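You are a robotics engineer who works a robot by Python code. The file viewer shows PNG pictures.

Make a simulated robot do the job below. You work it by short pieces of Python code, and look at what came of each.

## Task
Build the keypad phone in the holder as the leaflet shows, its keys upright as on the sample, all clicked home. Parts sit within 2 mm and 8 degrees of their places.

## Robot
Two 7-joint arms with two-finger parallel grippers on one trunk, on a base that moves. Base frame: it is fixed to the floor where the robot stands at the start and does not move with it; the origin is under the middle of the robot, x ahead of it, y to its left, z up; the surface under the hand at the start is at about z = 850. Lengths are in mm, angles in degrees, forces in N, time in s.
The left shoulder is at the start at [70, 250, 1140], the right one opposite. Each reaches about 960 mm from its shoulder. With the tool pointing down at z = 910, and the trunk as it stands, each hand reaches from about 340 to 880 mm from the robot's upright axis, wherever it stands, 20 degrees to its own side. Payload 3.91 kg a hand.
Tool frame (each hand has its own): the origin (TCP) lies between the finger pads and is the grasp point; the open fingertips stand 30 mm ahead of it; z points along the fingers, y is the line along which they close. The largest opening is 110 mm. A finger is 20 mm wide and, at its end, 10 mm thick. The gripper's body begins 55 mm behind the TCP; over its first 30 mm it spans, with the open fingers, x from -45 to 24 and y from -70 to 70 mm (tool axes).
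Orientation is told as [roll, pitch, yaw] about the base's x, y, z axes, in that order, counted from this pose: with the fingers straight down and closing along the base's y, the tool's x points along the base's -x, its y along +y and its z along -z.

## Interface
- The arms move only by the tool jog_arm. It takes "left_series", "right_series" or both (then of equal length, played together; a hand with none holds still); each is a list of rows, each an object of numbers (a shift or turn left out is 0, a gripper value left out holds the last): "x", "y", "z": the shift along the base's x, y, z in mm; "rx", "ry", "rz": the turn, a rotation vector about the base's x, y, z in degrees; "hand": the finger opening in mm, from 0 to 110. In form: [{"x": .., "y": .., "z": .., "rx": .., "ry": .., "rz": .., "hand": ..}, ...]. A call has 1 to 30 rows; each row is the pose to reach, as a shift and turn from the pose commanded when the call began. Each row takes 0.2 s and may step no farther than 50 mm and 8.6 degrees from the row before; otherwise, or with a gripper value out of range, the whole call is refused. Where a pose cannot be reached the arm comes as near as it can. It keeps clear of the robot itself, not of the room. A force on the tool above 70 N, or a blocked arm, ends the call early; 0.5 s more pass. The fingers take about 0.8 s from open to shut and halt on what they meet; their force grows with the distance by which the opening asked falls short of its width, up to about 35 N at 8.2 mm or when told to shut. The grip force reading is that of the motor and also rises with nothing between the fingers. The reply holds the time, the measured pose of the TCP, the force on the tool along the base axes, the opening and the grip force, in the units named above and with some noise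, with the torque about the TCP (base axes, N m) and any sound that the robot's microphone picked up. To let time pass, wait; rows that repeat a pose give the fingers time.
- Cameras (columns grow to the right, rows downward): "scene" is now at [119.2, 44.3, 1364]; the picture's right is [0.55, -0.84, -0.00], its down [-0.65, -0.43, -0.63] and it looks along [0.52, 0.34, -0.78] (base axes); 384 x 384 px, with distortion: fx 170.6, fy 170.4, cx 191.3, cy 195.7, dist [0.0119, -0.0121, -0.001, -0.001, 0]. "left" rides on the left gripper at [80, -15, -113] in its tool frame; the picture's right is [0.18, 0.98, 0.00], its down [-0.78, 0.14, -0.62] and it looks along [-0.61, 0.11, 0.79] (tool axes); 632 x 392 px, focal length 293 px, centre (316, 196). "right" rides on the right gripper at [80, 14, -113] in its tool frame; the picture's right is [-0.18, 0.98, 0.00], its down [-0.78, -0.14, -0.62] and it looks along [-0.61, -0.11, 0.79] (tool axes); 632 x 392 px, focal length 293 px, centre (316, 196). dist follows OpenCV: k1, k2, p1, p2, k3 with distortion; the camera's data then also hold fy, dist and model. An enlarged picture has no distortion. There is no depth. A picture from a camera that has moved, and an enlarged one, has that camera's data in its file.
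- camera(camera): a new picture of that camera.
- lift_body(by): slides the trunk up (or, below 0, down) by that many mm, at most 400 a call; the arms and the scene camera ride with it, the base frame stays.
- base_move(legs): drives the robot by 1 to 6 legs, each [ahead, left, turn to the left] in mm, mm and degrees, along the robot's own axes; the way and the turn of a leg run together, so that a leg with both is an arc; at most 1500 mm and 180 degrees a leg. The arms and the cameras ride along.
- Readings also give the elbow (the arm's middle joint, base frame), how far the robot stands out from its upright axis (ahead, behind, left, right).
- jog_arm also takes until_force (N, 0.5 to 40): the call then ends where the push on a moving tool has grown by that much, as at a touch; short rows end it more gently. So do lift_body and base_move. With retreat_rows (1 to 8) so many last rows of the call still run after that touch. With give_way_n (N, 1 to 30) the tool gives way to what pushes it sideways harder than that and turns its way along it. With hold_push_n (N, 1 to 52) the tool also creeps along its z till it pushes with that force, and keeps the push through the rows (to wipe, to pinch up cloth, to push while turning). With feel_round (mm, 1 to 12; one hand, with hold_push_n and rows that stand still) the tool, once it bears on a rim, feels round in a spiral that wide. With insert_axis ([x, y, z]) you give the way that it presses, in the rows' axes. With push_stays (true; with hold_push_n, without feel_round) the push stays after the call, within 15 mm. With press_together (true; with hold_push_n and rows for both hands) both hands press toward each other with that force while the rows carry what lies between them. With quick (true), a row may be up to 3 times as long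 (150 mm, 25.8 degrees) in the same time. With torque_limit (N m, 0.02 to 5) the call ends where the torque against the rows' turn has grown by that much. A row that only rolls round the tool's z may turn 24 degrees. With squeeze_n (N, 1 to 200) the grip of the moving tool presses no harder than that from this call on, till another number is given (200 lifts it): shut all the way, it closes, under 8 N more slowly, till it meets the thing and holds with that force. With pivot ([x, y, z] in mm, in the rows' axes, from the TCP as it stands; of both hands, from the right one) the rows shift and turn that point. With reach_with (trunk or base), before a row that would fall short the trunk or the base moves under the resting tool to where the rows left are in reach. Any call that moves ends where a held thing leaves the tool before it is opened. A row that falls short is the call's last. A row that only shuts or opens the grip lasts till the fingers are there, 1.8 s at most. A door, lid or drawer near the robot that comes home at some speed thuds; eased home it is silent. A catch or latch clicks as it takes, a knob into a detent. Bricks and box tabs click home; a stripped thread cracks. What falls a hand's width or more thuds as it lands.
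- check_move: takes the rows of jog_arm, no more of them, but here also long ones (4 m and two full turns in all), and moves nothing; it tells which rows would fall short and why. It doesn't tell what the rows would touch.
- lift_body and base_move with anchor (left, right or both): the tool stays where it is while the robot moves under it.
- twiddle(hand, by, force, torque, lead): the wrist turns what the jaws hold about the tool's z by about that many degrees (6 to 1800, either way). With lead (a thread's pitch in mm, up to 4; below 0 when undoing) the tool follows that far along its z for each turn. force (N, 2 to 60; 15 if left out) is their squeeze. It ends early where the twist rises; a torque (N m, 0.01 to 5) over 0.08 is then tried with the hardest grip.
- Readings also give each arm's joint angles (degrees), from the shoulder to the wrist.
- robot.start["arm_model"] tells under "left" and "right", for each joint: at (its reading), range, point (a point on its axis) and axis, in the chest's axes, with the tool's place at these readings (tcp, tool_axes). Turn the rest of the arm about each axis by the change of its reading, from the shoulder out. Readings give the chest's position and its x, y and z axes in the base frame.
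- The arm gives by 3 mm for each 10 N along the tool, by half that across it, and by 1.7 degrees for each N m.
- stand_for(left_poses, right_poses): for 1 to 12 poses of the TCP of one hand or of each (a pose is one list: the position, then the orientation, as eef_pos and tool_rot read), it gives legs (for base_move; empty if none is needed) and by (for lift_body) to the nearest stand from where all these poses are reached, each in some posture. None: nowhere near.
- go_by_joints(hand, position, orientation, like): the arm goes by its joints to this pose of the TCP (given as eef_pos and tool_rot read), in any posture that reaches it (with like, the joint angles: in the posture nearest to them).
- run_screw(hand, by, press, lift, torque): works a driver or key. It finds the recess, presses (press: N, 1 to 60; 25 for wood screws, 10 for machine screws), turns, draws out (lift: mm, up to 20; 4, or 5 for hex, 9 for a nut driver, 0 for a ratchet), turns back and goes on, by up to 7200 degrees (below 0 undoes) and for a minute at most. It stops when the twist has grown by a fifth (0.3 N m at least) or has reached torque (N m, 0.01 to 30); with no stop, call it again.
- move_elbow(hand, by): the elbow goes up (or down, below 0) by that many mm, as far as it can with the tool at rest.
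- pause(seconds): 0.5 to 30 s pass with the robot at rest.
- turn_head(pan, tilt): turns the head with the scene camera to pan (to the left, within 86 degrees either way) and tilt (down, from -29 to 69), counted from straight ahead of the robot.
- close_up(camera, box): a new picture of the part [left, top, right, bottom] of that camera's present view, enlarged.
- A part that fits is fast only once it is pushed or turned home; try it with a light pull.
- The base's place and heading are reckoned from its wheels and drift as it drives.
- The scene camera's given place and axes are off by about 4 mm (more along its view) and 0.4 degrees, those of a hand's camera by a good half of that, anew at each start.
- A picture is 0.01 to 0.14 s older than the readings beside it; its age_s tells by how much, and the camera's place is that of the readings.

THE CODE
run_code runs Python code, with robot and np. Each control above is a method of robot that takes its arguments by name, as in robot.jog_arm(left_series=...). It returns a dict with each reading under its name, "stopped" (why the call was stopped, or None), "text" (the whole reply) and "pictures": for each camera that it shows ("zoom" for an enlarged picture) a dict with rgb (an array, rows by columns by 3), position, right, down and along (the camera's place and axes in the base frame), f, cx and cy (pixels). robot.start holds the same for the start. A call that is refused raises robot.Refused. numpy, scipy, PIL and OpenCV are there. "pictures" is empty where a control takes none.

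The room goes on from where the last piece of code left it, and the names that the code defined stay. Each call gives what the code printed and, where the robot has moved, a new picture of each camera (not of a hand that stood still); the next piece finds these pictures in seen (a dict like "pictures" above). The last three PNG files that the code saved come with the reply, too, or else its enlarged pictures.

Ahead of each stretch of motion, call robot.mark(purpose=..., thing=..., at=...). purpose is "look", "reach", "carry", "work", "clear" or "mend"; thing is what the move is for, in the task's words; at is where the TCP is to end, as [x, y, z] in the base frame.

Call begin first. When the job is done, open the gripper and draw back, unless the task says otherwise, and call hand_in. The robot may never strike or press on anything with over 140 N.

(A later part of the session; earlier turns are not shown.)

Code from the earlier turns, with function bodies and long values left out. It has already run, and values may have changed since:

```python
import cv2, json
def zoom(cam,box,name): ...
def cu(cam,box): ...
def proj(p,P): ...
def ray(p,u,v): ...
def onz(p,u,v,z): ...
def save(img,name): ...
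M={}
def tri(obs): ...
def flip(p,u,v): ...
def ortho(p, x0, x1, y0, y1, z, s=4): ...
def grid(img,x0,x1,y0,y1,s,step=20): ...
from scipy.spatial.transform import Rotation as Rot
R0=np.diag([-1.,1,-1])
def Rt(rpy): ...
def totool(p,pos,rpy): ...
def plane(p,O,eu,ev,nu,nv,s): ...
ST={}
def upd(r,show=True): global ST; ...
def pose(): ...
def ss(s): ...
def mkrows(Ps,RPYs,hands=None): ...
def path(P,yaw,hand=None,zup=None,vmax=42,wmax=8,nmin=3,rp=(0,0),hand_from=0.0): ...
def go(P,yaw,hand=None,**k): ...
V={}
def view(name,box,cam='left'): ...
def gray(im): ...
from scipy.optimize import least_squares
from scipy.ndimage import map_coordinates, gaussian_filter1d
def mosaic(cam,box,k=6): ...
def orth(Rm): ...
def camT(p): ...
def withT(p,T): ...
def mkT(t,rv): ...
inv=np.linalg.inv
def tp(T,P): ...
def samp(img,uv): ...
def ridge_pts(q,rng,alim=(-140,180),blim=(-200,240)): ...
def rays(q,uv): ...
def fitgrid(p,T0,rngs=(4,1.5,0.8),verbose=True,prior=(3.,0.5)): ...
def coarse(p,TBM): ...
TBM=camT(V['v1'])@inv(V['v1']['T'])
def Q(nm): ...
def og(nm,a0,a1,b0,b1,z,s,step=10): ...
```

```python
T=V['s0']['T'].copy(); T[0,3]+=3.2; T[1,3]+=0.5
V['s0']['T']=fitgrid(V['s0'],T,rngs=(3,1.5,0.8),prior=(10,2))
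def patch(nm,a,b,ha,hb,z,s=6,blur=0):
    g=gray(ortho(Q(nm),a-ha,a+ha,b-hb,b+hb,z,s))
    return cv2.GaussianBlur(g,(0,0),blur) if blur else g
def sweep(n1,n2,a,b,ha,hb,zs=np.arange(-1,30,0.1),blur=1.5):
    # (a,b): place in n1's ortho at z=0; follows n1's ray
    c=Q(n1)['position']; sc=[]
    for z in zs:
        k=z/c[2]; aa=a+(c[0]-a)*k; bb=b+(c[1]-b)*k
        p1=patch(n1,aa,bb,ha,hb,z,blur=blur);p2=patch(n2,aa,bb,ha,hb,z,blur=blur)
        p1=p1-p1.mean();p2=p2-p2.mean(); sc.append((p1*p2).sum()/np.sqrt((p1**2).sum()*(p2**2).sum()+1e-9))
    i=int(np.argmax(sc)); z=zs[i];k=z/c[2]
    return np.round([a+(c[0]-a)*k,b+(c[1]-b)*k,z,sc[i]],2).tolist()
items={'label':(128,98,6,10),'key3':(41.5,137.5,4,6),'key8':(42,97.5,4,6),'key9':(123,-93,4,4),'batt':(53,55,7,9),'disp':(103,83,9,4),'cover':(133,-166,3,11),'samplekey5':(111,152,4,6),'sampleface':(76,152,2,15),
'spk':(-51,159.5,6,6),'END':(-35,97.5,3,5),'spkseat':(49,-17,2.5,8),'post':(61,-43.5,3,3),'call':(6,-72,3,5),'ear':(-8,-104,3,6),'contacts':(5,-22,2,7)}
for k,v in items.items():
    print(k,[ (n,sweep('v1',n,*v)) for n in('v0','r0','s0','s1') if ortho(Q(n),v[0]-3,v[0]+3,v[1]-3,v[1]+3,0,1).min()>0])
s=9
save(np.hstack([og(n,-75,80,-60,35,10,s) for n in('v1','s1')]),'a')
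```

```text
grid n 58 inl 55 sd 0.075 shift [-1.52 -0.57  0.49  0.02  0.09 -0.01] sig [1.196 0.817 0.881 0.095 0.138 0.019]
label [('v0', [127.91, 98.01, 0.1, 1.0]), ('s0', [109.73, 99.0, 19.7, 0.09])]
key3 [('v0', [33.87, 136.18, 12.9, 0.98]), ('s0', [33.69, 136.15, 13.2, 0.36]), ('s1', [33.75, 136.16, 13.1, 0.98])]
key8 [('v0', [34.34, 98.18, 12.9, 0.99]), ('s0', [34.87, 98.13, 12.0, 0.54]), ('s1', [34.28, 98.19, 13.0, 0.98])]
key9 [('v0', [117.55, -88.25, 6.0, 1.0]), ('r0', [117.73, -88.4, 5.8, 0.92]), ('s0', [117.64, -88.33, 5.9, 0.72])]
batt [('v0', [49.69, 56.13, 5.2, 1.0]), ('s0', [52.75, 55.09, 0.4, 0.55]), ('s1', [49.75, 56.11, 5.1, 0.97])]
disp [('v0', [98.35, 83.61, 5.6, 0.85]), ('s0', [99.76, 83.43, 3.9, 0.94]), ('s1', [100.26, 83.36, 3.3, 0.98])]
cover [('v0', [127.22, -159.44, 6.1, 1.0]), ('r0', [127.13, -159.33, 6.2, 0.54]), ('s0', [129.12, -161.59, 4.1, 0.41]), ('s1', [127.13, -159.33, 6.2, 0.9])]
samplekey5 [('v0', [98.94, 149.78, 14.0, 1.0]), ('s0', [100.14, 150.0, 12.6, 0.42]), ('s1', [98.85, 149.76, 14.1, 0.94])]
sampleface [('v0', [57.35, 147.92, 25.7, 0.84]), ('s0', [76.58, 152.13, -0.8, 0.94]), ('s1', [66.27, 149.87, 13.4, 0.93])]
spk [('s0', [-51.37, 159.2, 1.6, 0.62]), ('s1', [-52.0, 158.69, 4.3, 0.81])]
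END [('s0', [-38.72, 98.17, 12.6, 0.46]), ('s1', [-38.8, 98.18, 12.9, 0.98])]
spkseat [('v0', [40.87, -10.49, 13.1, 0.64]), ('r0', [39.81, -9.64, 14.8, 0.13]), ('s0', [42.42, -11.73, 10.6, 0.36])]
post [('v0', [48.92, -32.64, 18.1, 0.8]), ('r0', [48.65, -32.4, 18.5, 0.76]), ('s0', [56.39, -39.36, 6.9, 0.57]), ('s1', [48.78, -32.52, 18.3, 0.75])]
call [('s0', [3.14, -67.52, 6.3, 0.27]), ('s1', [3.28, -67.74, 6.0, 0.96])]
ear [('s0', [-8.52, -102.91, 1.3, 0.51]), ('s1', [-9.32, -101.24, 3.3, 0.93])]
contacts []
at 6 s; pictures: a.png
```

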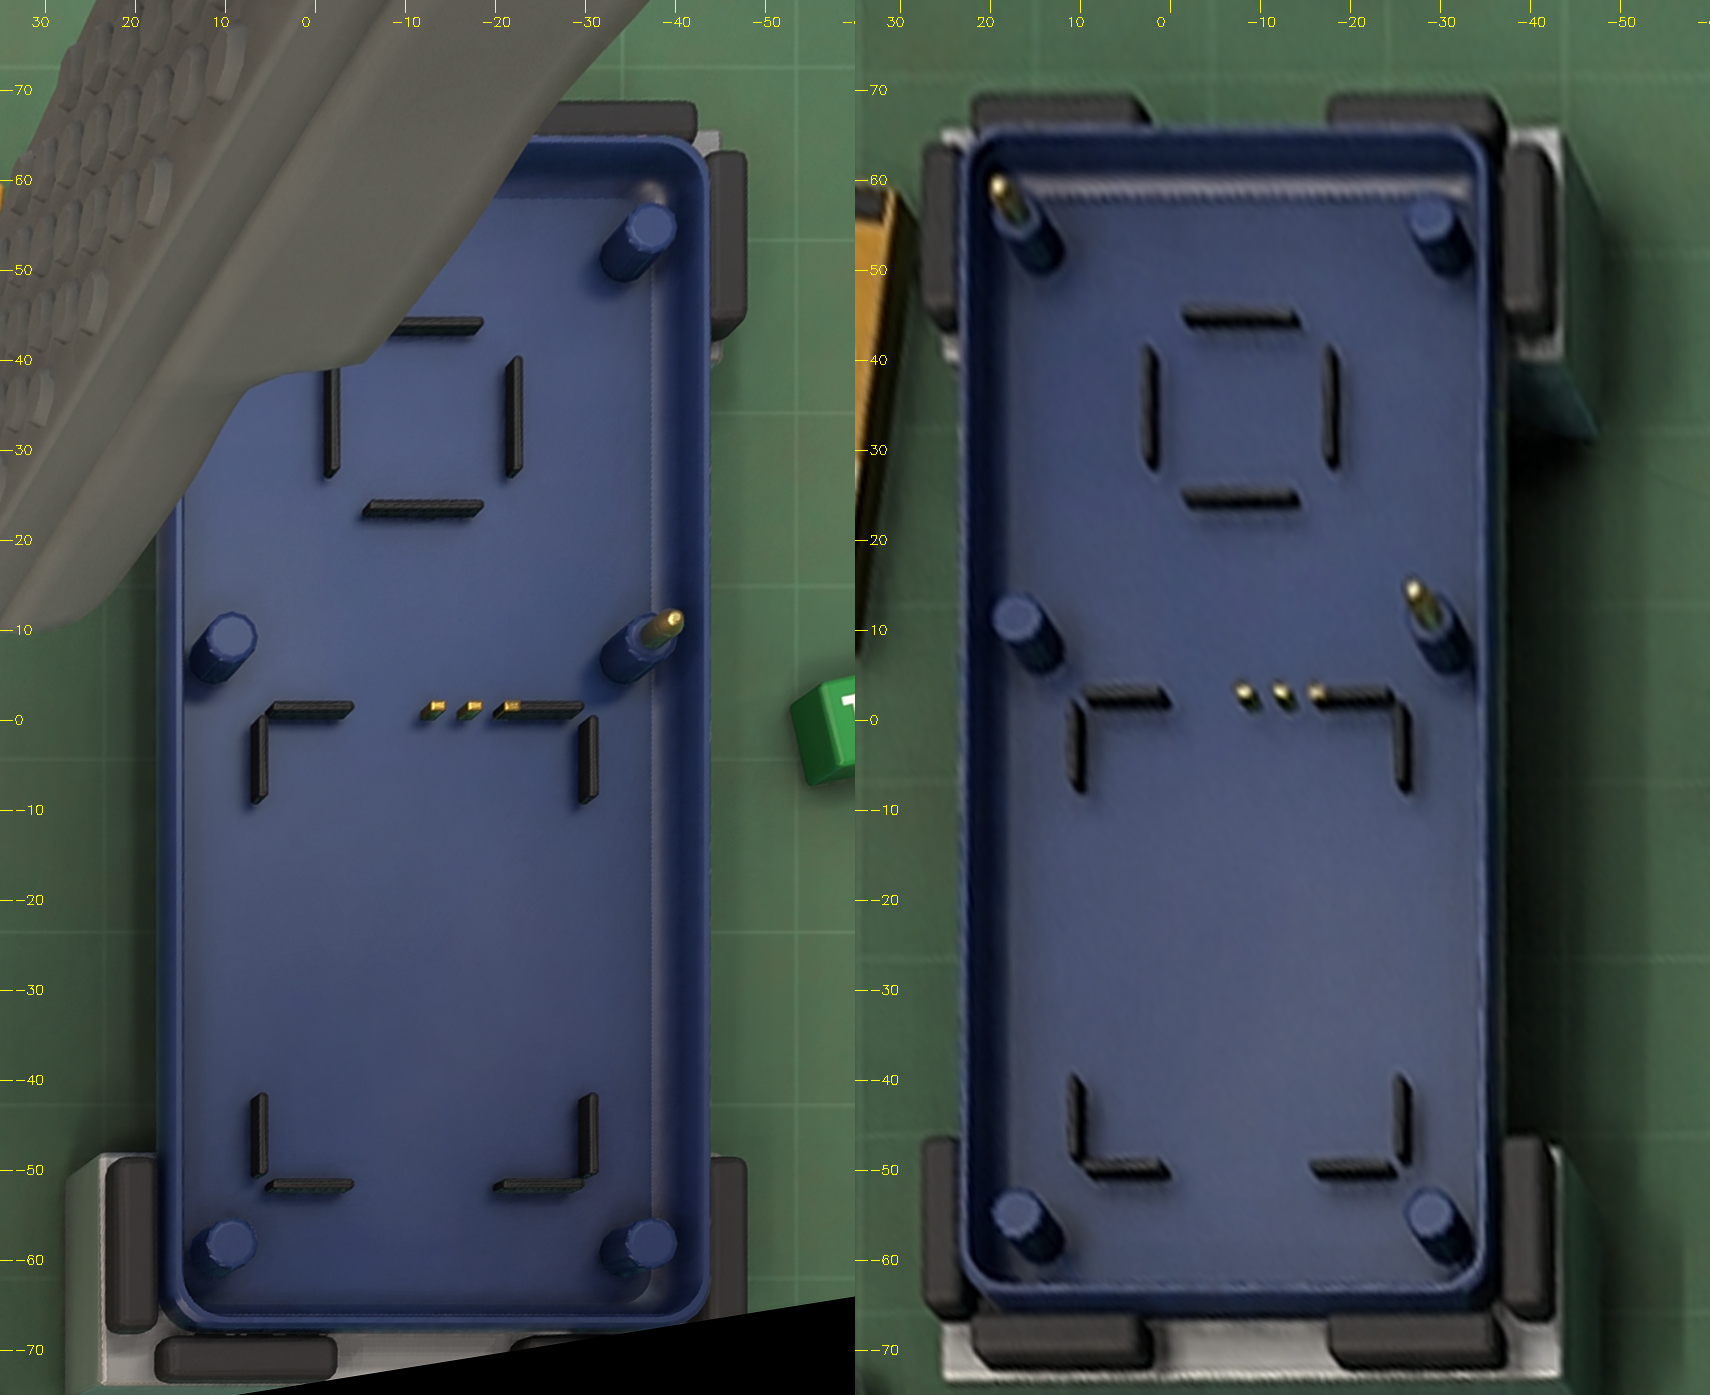

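```python
def trio(obs):
    # obs: (view, a,b,z) points on rays
    A=np.zeros((3,3));bb=np.zeros(3);L_=[]
    for nm,P in obs:
        c=Q(nm)['position'];d=np.array(P,float)-c;d/=np.linalg.norm(d);Qm=np.eye(3)-np.outer(d,d);A+=Qm;bb+=Qm@c;L_.append((Qm,c))
    X=np.linalg.solve(A,bb); return X.round(2),[round(float(np.linalg.norm(Qm@(X-c))),2) for Qm,c in L_]
def P2(p1,p2): return trio([('v1',[80-p1[1]/9,35-p1[0]/9,10]),('s1',[80-p2[1]/9,35-(p2[0]-855)/9,10])])
for k,(p1,p2) in dict(postML=((232,636),(1016,616)),postBL=((231,1243),(1015,1213)),postBR=((652,1243),(1429,1213)),postTR=((652,227),(1432,218)),pin=((675,619),(1413,589)),contact=((437,707),(1243,691)),spkR=((514,416),(1331,407)),spkB=((423,509),(1242,499)),batTL=((259,759),(1077,747)),batBR=((588,1135),(1402,1118)),rimBL=((190,1316),(985,1283)),rimTR=((695,148),(1478,137))).items(): print(k,P2(p1,p2))
s=16
save(np.hstack([og(n,-70,-34,140,178,4,s,5) for n in('v1','s1')]),'a')
FL2=mosaic('left',[150,100,480,215]); save(FL2['rgb'],'b')
```

```text
postML (array([ 5.17, 12.77, 18.64]), [0.03, 0.03])
postBL (array([-59.96,  12.88,  18.62]), [0.01, 0.01])
postBR (array([-59.94, -32.3 ,  18.57]), [0.0, 0.0])
postTR (array([ 49.15, -32.47,  18.21]), [0.11, 0.11])
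pin (array([  5.03, -32.28,  22.72]), [0.08, 0.08])
contact (array([ -1.05, -10.71,  15.75]), [0.11, 0.11])
spkR (array([ 31.29, -19.79,  14.37]), [0.06, 0.06])
spkB (array([21.23, -9.93, 14.25]), [0.08, 0.08])
batTL (array([-6.24,  8.12, 14.52]), [0.04, 0.04])
batBR (array([-47.24, -27.71,  14.68]), [0.1, 0.1])
rimBL (array([-67.34,  16.74,  17.63]), [0.29, 0.29])
rimTR (array([ 58.08, -37.38,  17.87]), [0.06, 0.06])
at 6 s; pictures: a.png, b.png
```

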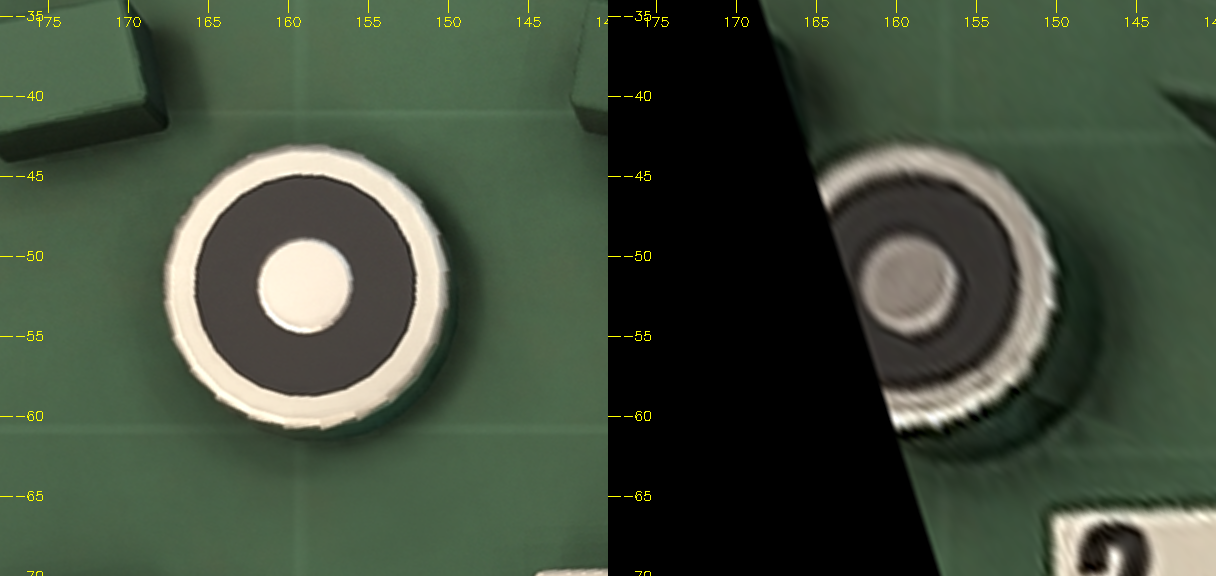

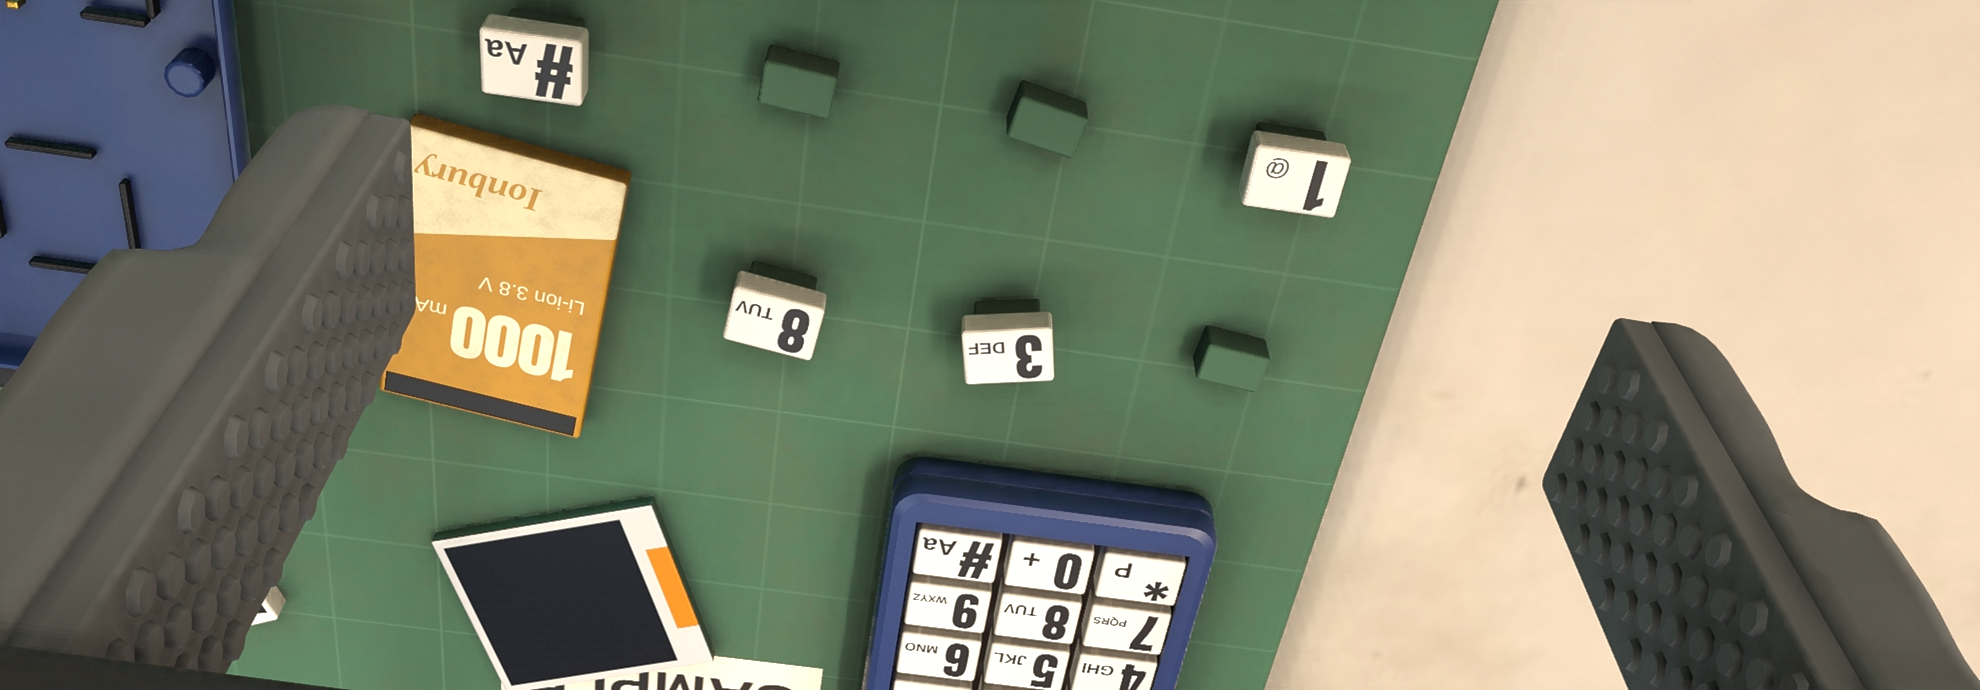

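```python
def toolT(pos,rpy):
    T=np.eye(4);T[:3,:3]=Rt(rpy);T[:3,3]=pos;return T
TTC0=inv(toolT(*pose()))@camT(FL2)
print(TTC0.round(4))
uv=np.array([[411,120],[415,316],[1616,318],[1541,486]],float)
def fx(x,dl=0.6,hw=10):
    T=TTC0.copy(); T[:3,3]=x[:3]; T[:3,:3]=Rot.from_rotvec(x[3:6],degrees=True).as_matrix()@T[:3,:3]
    P=np.array([[hw,-55-dl,30],[-hw,-55-dl,30],[hw,55+dl,30],[-hw,55+dl,30]])
    return np.r_[(proj(withT(FL2,T),P)-uv).ravel(),x[3:6]/0.2]
for dl,hw in((0,10),(0.6,10),(0.6,9.7),(1,9.7)):
    s=least_squares(fx,np.r_[TTC0[:3,3],0,0,0],args=(dl,hw)); print(dl,hw,s.x.round(2),s.fun.round(1))
s=10
im=og('v1',-95,-20,115,195,7,s,5)
save(im,'a')
for nm in('v0','v1'):
    print(nm,(inv(TBM)@camT(V[nm])-V[nm]['T'])[:3,3])
```

```text
[[ 1.792000e-01 -7.769000e-01 -6.036000e-01  7.954510e+01]
 [ 9.838000e-01  1.399000e-01  1.120000e-01 -1.291830e+01]
 [-2.600000e-03 -6.139000e-01  7.894000e-01 -1.132581e+02]
 [ 0.000000e+00  0.000000e+00  0.000000e+00  1.000000e+00]]
0 10 [ 8.0290e+01 -1.6720e+01 -1.1345e+02  1.0000e-02 -2.6000e-01  1.1000e-01] [-0.2 -2.1  1.1  2.3  1.2 -2.4 -2.2  2.5  0.  -1.3  0.5]
0.6 10 [ 8.0840e+01 -1.6990e+01 -1.1512e+02 -2.0000e-02 -1.4000e-01  9.0000e-02] [-0.3 -1.2  0.8  1.3  1.  -1.5 -1.6  1.7 -0.1 -0.7  0.5]
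0.6 9.7 [ 7.9980e+01 -1.7250e+01 -1.1539e+02 -9.0000e-02  1.5000e-01  5.0000e-02] [-0.4  1.2  0.2 -1.4  0.2  0.7  0.1 -0.6 -0.5  0.8  0.3]
1 9.7 [ 8.0360e+01 -1.7430e+01 -1.1649e+02 -1.1000e-01  2.2000e-01  4.0000e-02] [-0.4  1.8  0.  -2.1  0.1  1.2  0.4 -1.1 -0.5  1.1  0.2]
v0 [-0.75353313  0.2111932  -0.85654467]
v1 [ 0.1235898  -0.13970372 -0.06621513]
at 6 s; pictures: a.png
```

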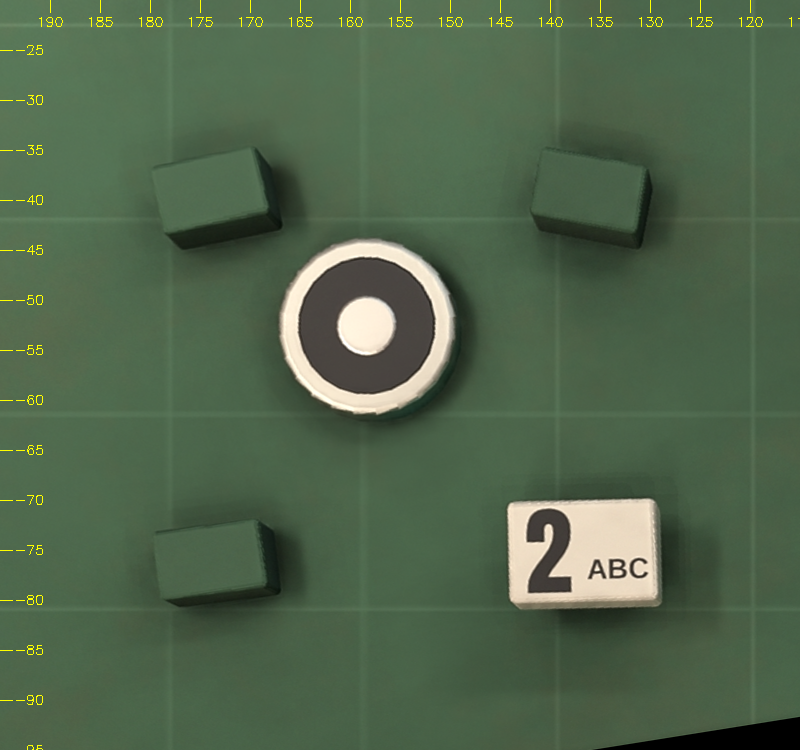

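```python
TTC=TTC0.copy(); TTC[:3,3]=[80.4,-17.0,-114.6]
RBM=Rot.from_rotvec([0,0,10.75],degrees=True).as_matrix()
LOG=[]
E=None
def setE(nm):
    global E
    v=V[nm]; E=v['T']@inv(TTC)@inv(toolT(*v['tcp']))
def curT(): return E@toolT(*pose())
def tipof(T): return T[:3,3]+30*T[:3,2]
def rpyof(T): return Rot.from_matrix(T[:3,:3]@R0.T).as_euler('xyz',degrees=True)
YAW=[0.]
def curyaw():
    y=rpyof(curT())[2]; return y+360*np.round((YAW[0]-y)/360)
def where(tag=''):
    T=curT(); print(tag,'tip(mat)',tipof(T).round(2),'rpy',rpyof(T).round(2))
def rowsM(tips,rpys,hands=None):
    T0=curT(); rows=[]
    for i,(P,rp) in enumerate(zip(tips,rpys)):
        Rm=Rt(rp); d=RBM@(np.array(P)-30*Rm[:,2]-T0[:3,3])
        rv=RBM@Rot.from_matrix(Rm@T0[:3,:3].T).as_rotvec(degrees=True)
        row=dict(x=d[0],y=d[1],z=d[2],rx=rv[0],ry=rv[1],rz=rv[2])
        if hands is not None and hands[i] is not None: row['hand']=hands[i]
        rows.append({k:round(float(v),3) for k,v in row.items()})
    return rows
def pathM(P,yaw,hand=None,zup=None,vmax=40,wmax=8.2,nmin=3,rp=(0,0),hand_from=0.0,hold=0):
    T0=curT(); p0=tipof(T0); r0=rpyof(T0); r0[2]=curyaw(); P=np.array(P,float); r1=np.array([rp[0],rp[1],yaw],float)
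    def prof(s,fl):
        # smooth ramps with a flat middle
        s=np.clip(s,0,1); t=np.linspace(0,1,401); v=ss(t/fl)*ss((1-t)/fl); c=np.r_[0,np.cumsum((v[1:]+v[:-1]))]; return np.interp(s,t,c/c[-1])
    ok=False
    for fl in(0.5,0.3,0.12):
        for n in range(nmin,31-hold):
            s=np.arange(0,n+1)/n
            if zup is None:
                e=prof(s,fl); Ps=p0+e[:,None]*(P-p0)
            else:
                a=min(0.15,1.5/n) if zup-p0[2]>8 else 0; b=min(0.08,0.7/n) if zup-P[2]>8 else 0
                e=prof((s-a)/(1-a-b),fl); Ps=p0+e[:,None]*(P-p0)
                u=min(0.4,4/n)
                Ps[:,2]=p0[2]+(zup-p0[2])*ss(s/u)+(P[2]-zup)*ss((s-1+u)/u)
            Rs=r0+e[:,None]*(r1-r0)
            if np.linalg.norm(np.diff(Ps,axis=0),axis=1).max()<=vmax and np.linalg.norm(np.diff(Rs,axis=0),axis=1).max()<=wmax: ok=True;break
        if ok and n<=22: break
        if fl>0.12: ok=False
    assert ok,'too long'
    hs=[hand if si>=hand_from else None for si in s[1:]] if hand is not None else None
    rows=rowsM(Ps[1:],Rs[1:],hs)
    return rows+[rows[-1]]*hold
def goM(P,yaw,hand=None,**k):
    jk={a:k.pop(a) for a in list(k) if a in('until_force','squeeze_n','hold_push_n')}
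    rows=pathM(P,yaw,hand,**k); r=upd(robot.jog_arm(left_series=rows,**jk)); YAW[0]=yaw; where('  est'); return r
def inbase(P): return [round(float(x),1) for x in tp(inv(E),np.array(P,float)+[0,0,30])]
def loc(nm,box=(60,0,560,235),rngs=(5,1.5,0.8)):
    v=view(nm,box); T0=curT()@TTC
    v['T']=fitgrid(v,T0,rngs=rngs); setE(nm); where(nm); LOG.append(nm)
    v['j']=ST['left_joint angles']; v['chest']=ST['chest position']
    print('   cam-in-read-tool',(inv(toolT(*v['tcp']))@camT(v))[:3,3].round(2),'given-vs-true cam',(inv(TBM)@camT(v)-v['T'])[:3,3].round(2))
    return v
setE('v1'); where()
robot.mark(purpose="reach",thing="speaker",at=inbase([-55.5,158.9,2]))
goM([-55.5,158.9,24],0,hand=26)
v=loc('h_spk')
save(v['rgb'][::-1,::-1][::2,::2],'a')
```

```text
tip(mat) [-29.07 126.02 113.68] rpy [-0.11 -0.47 -1.27]
t 7.8 pos [366.6, 424.6, 912.1] rot [0.1, 0.4, 10.7] F [0.5, -0.6, 0.6] M [0.01, 0.02, -0.01] w 26.4 gf 0.1 stop None ["left joints allow a turn about the tool's z of: [220.0, -120.0]"]
  est tip(mat) [-55.37 156.29  23.49] rpy [-0.02  0.34 -0.08]
grid n 272 inl 271 sd 0.039 shift [ 0.28 -0.16 -0.1  -0.05 -0.16 -0.05] sig [0.027 0.031 0.03  0.008 0.01  0.005]
h_spk tip(mat) [-54.66 155.93  23.6 ] rpy [-0.07  0.18 -0.13]
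   cam-in-read-tool [  79.27  -13.37 -113.17] given-vs-true cam [ 0.01 -0.38 -0.05]
at 8 s; pictures: scene, left, a.png
```

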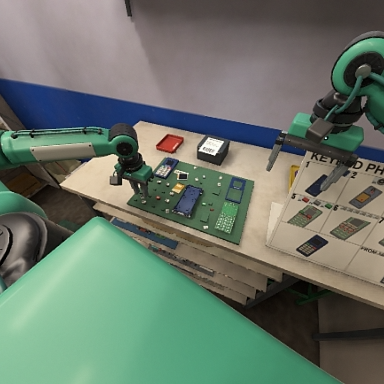

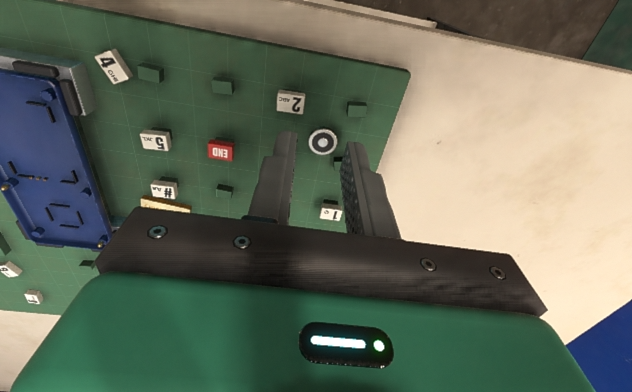

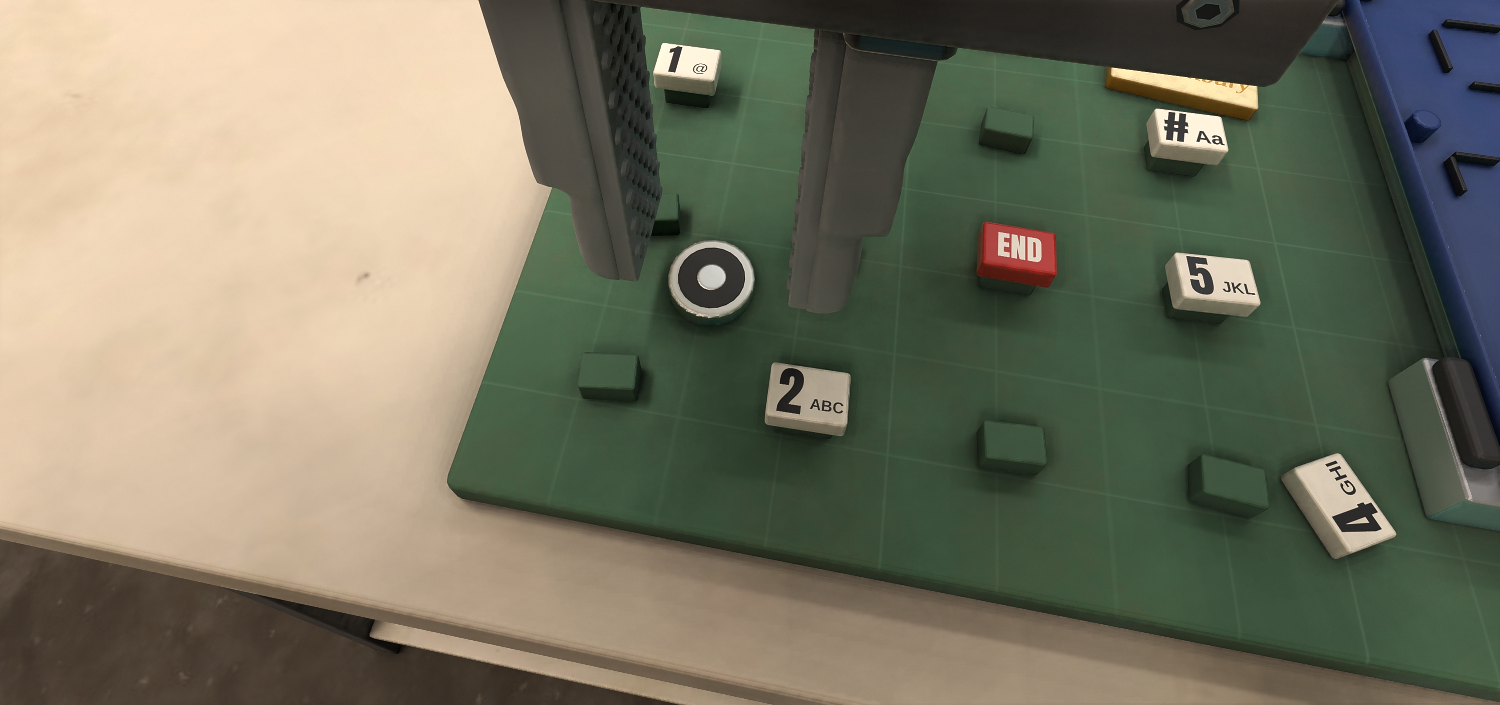

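```python
FL3=mosaic('left',[265,115,375,215]); FL3['w']=26.4
def drawfingers(p,w,TT=None,sc=2,dl=0.6):
    q=withT(p,TTC if TT is None else TT); im=cv2.resize(p['rgb'],None,fx=sc,fy=sc,interpolation=cv2.INTER_CUBIC)
    for sg in(-1,1):
        y=sg*(w/2+dl)
        for A,B in(([10,y,30],[-10,y,30]),([10,y,30],[10,y,0]),([-10,y,30],[-10,y,0]),([10,y,30],[10,y+sg*9,30])):
            u=(proj(q,np.array([A,B],float))+.5)*sc-.5
            cv2.line(im,tuple(np.round(u[0]*16).astype(int)),tuple(np.round(u[1]*16).astype(int)),(255,0,0),1,cv2.LINE_AA,4)
    return im
save(drawfingers(FL3,26.4),'a')
print(sweep('h_spk','v1',-50,159.3,7,7,zs=np.arange(0,8,.1)))
print(sweep('h_spk','v1',-71,137,4,6,zs=np.arange(8,16,.1)))
save(np.hstack([og(n,-70,-34,140,178,4,16,5) for n in('v1','h_spk')]),'b')
```

```text
[-52.26, 158.77, 4.5, 0.99]
[-75.95, 137.18, 13.1, 0.99]
at 8 s; pictures: a.png, b.png
```

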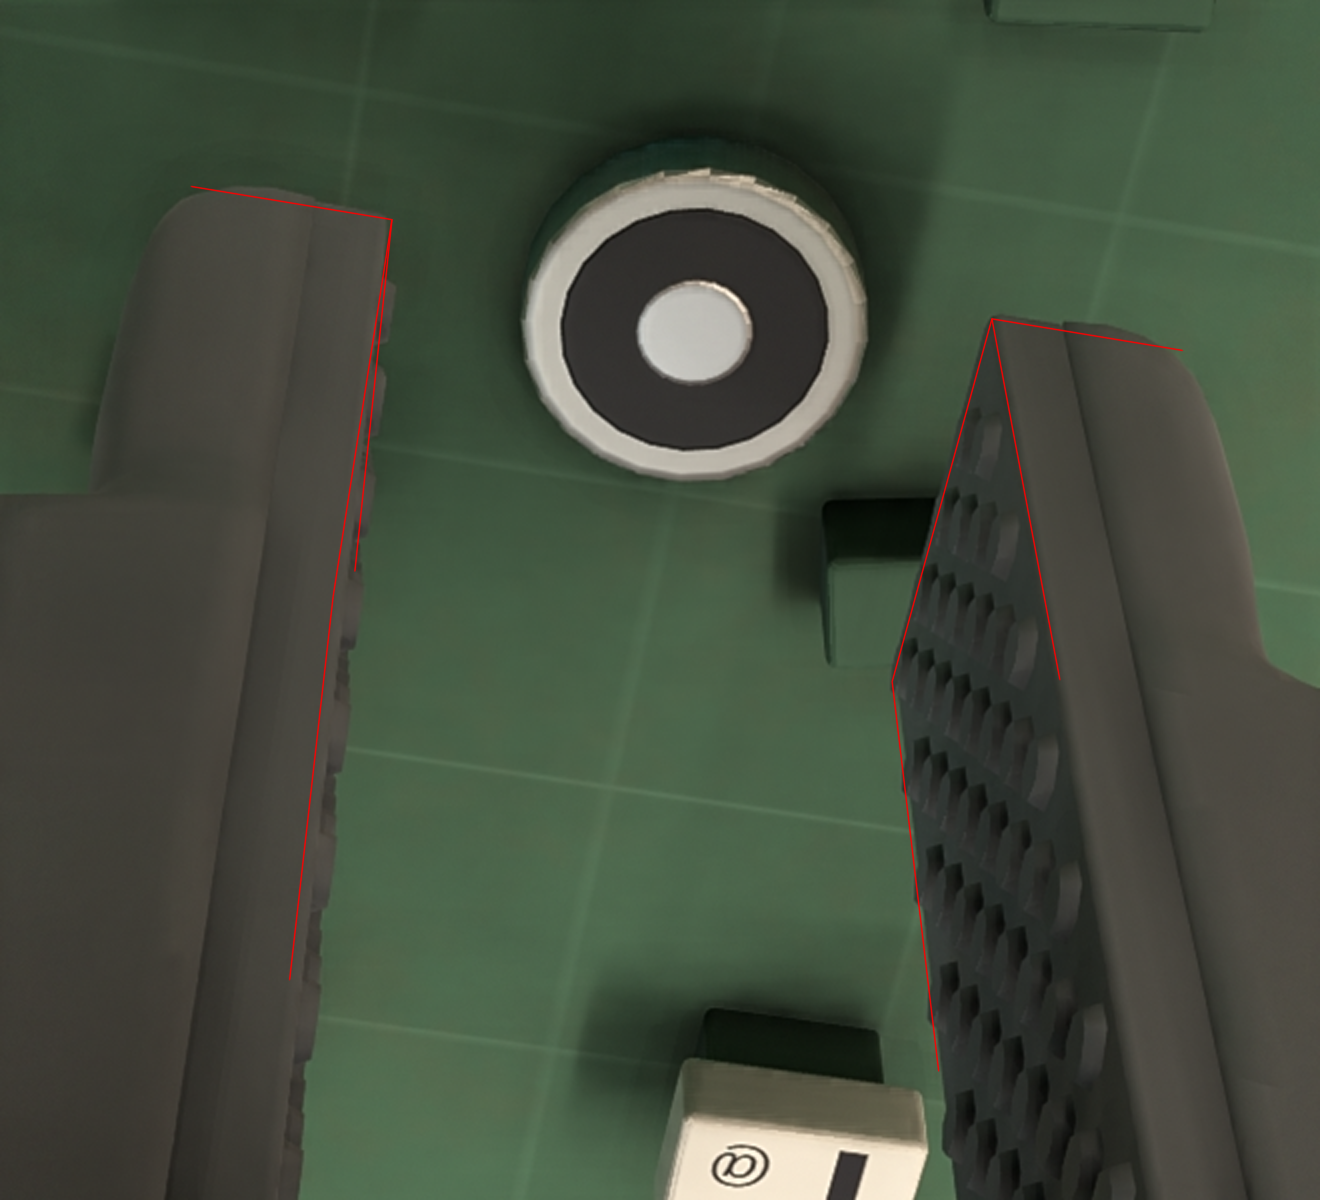

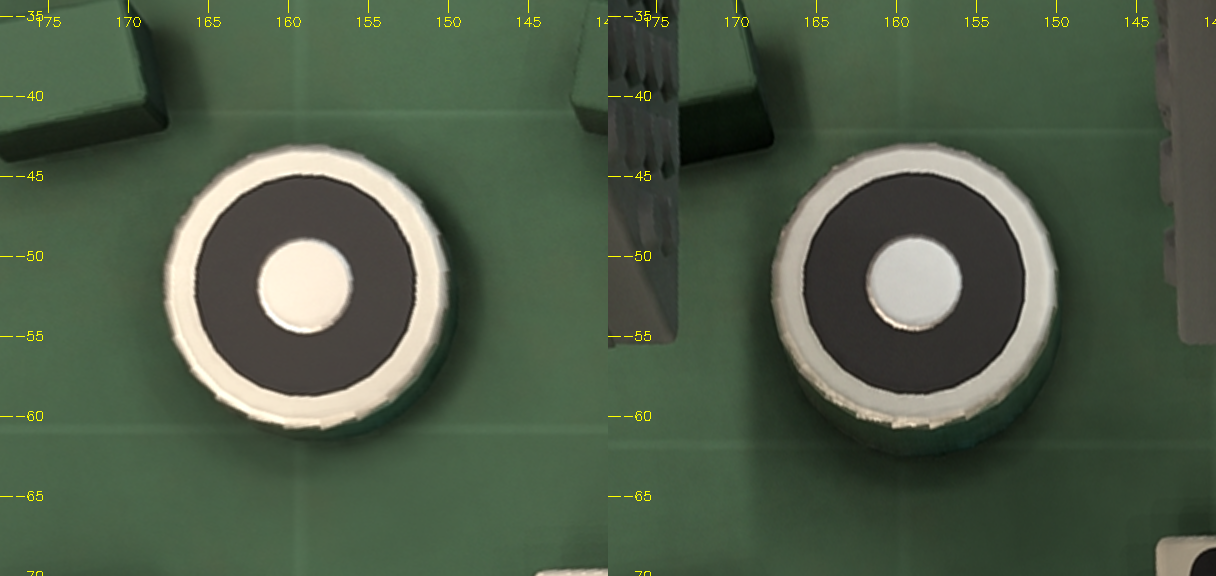

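```python
GC={'t':None}
def givenT():
    if GC['t']!=ST['t']:
        GC['T']=camT(robot.camera(camera='left')['pictures']['left']); GC['t']=ST['t']
    return GC['T']
def setE(nm):
    global E
    v=V[nm]; E=v['T']@inv(camT(v))
def curT(): return E@givenT()@inv(TTC)
setE('h_spk'); where()
def down(P,yaw,n=5,uf=4,hand=None,rp=(0,0),lat=0.5,hold=0,**k):
    T0=curT(); p0=tipof(T0); r0=rpyof(T0); r0[2]=curyaw(); P=np.array(P,float); r1=np.array([rp[0],rp[1],yaw],float)
    s=np.arange(1,n+1)/n; e=ss(s/lat); Ps=p0+e[:,None]*(P-p0); Ps[:,2]=p0[2]+(P[2]-p0[2])*(1-(1-s)**1.6)
    rows=rowsM(Ps,r0+e[:,None]*(r1-r0),[hand]*n); rows+=[rows[-1]]*hold
    if uf: k['until_force']=uf
    r=upd(robot.jog_arm(left_series=rows,**k)); YAW[0]=yaw; where('  est'); return r
down([-55.5,158.9,2.6],0,n=6)
v=loc('g_spk',box=(130,0,460,235),rngs=(2,0.8))
save(v['rgb'][::-1,::-1][::2,::2],'a')
```

```text
tip(mat) [-54.66 155.93  23.6 ] rpy [-0.07  0.18 -0.13]
t 9.3 pos [365.6, 428.8, 890.6] rot [0.1, 0.4, 10.7] F [0.0, 0.4, 0.2] M [-0.01, 0.0, -0.04] w 26.4 gf 0.0 stop None ["left joints allow a turn about the tool's z of: [220.0, -120.0]"]
  est tip(mat) [-56.48 160.02   1.6 ] rpy [0.01 0.26 0.05]
grid n 157 inl 157 sd 0.039 shift [ 0.57  0.31  0.63 -0.12 -0.1  -0.17] sig [0.04  0.053 0.046 0.016 0.017 0.009]
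g_spk tip(mat) [-55.62 159.78   2.33] rpy [-0.11  0.16 -0.12]
   cam-in-read-tool [  80.62  -14.03 -112.76] given-vs-true cam [-0.52 -0.71 -0.69]
at 9 s; pictures: scene, left, a.png
```

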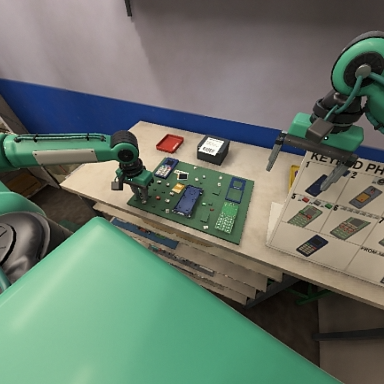

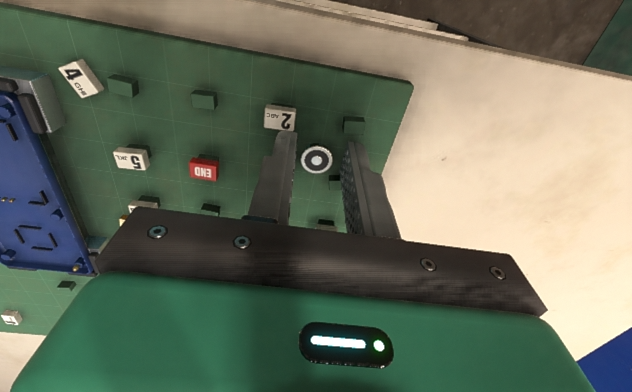

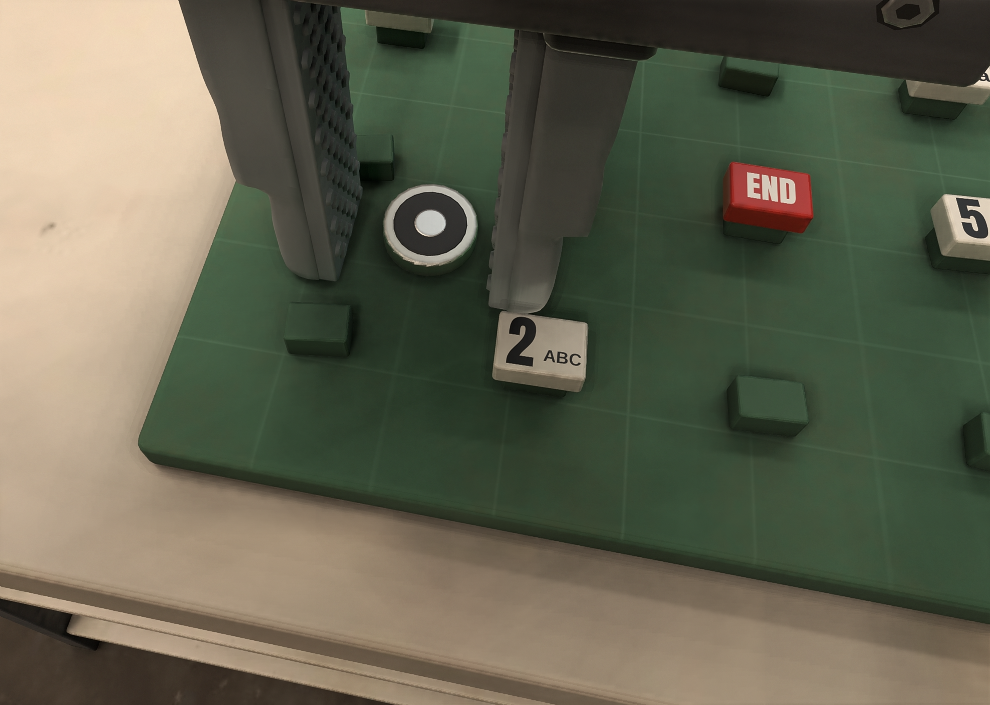

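```python
r=upd(robot.jog_arm(left_series=[{'hand':0}],squeeze_n=8)); where()
v=loc('c_spk',box=(130,0,460,235),rngs=(2,0.8))
F=mosaic('left',[265,115,375,215]); save(drawfingers(F,ST['left_grip_width']),'a')
```

```text
t 10.3 pos [365.6, 427.6, 890.9] rot [0.0, 0.4, 10.9] F [0.6, 0.5, 1.1] M [-0.01, 0.04, -0.03] w 17.1 gf 9.0 stop None ['left_mean force: [-0.17, -0.14, 0.12]', 'right_mean force: [0.24, 0.07, -0.13]', "left joints allow a turn about the tool's z of: [220.0, -120.0]"]
 tip(mat) [-54.64 158.77   1.34] rpy [-0.24  0.06  0.17]
grid n 155 inl 155 sd 0.035 shift [-0.64 -0.12  0.8   0.07  0.01  0.  ] sig [0.035 0.051 0.039 0.016 0.015 0.008]
c_spk tip(mat) [-55.3  158.83   2.15] rpy [-0.17  0.07  0.17]
   cam-in-read-tool [  79.62  -13.84 -111.35] given-vs-true cam [ 0.12 -0.59 -1.49]
at 10 s; pictures: scene, left, a.png
```

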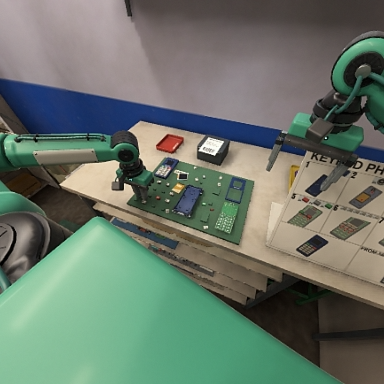

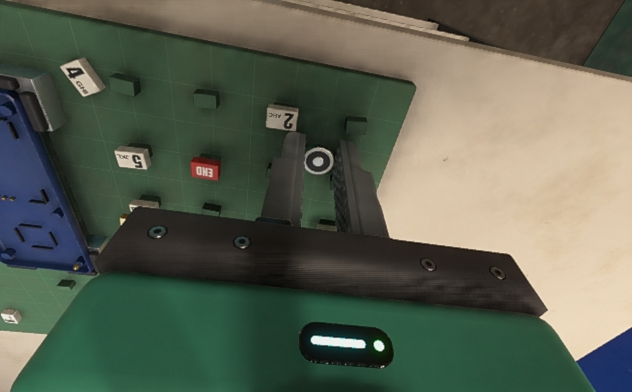

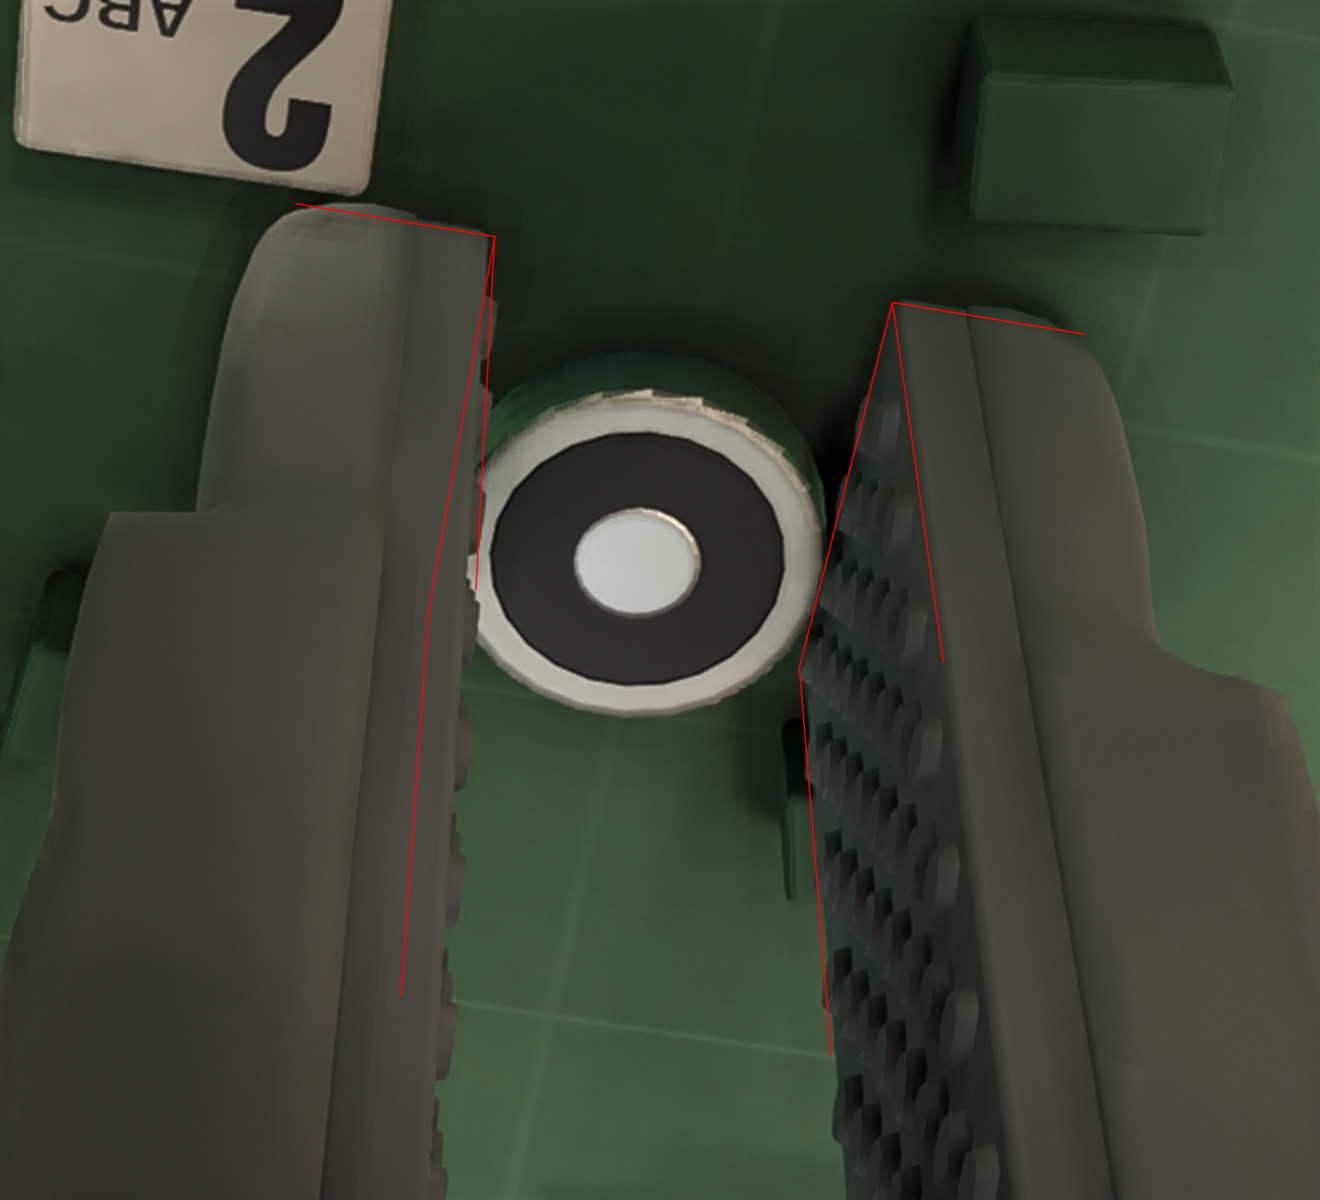

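```python
def edgefit(q,C,N,rng=0.8,pol=0,tan=None,chan=None,step=0.03,sig=3):
    # C points, N normals (3D); returns offsets of the strongest edge along N
    im=q['rgb'].astype(np.float32); g=im.mean(2) if chan is None else im@np.array(chan,np.float32)
    d=np.arange(-rng-0.3,rng+0.3,step)
    if tan is None: tan=np.cross(N,[0,0,1.])
    t=np.linspace(-.3,.3,5)
    P=C[:,None,None]+d[None,:,None,None]*N[:,None,None]+t[None,None,:,None]*tan[:,None,None]
    I=samp(g,proj(q,P)).mean(2); G=gaussian_filter1d(I,sig,axis=1,order=1)/step
    G=np.abs(G) if pol==0 else G*pol
    G=np.nan_to_num(G); G[:,np.abs(d)>rng]=0
    j=G.argmax(1); return d[j],G[np.arange(len(j)),j]
def circlefit(q,c,r,pol=1,rng=0.8):
    c=np.array(c,float)
    for it in range(3):
        th=np.linspace(0,2*np.pi,48,endpoint=False); N=np.stack([np.cos(th),np.sin(th),0*th],1)
        d,w=edgefit(q,c+r*N,N,rng,pol)
        s=least_squares(lambda x:N[:,:2]@x[:2]+x[2]-d,[0,0,0],loss='cauchy',f_scale=0.08)
        c[:2]+=s.x[:2]; r+=s.x[2]
    return c,r,np.median(np.abs(s.fun))
for n in('v1','h_spk','g_spk','c_spk'): print(n,circlefit(Q(n),[-51.9,158.9,4.1],6.9))
c,r_,_=circlefit(Q('c_spk'),[-51.9,158.9,4.1],6.9)
Tt=V['c_spk']['T']@inv(TTC); spk_t=tp(inv(Tt),c); print('speaker top in tool',spk_t)
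def tipfor(Pt,target,yaw):
    # tip position so that tool point Pt is at target
    Rm=Rt([0,0,yaw]); return np.array(target,float)-Rm@(np.array(Pt)-[0,0,30])
tg=tipfor(spk_t,[31.3,-9.8,13.3+4.1+8],0); print(tg)
robot.mark(purpose="carry",thing="speaker",at=inbase(tg-[0,0,8]))
goM(tg,0,zup=45,nmin=10,hold=2)
v=loc('h_spkseat')
save(v['rgb'][::-1,::-1][::2,::2],'a')
F=mosaic('left',[265,115,375,215]); save(drawfingers(F,ST['left_grip_width']),'b')
```

```text
v1 (array([-51.83772191, 158.91736429,   4.1       ]), np.float64(6.9288346458003724), np.float64(0.009848758258140043))
h_spk (array([-51.73852737, 158.88084387,   4.1       ]), np.float64(6.941304663498826), np.float64(0.013519898760615975))
g_spk (array([-51.72503816, 158.87671783,   4.1       ]), np.float64(6.9445450875188675), np.float64(0.012005471417427145))
c_spk (array([-50.92666919, 158.87749564,   4.1       ]), np.float64(6.941889060322725), np.float64(0.015000000000000013))
speaker top in tool [-4.36689943  0.02950394 28.04470125]
[26.93310057 -9.82950394 23.44470125]
t 13.2 pos [478.7, 278.3, 912.5] rot [0.3, 0.1, 11.0] F [0.4, -0.7, 0.4] M [0.01, 0.01, 0.03] w 17.1 gf 9.1 stop None ['left_mean force: [0.03, 0.16, 0.54]', 'right_mean force: [0.07, -0.16, 0.21]', "left joints allow a turn about the tool's z of: [240.0, -100.0]"]
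  est tip(mat) [ 26.28 -10.71  24.78] rpy [ 0.09 -0.06  0.21]
grid n 430 inl 429 sd 0.040 shift [ 0.38  1.81 -0.68  0.08 -0.07  0.03] sig [0.018 0.017 0.013 0.003 0.006 0.002]
h_spkseat tip(mat) [26.82 -8.66 24.22] rpy [ 0.17 -0.13  0.24]
   cam-in-read-tool [  80.97  -15.6  -112.24] given-vs-true cam [-0.26 -2.4  -0.8 ]
at 13 s; pictures: scene, left, a.png, b.png
```

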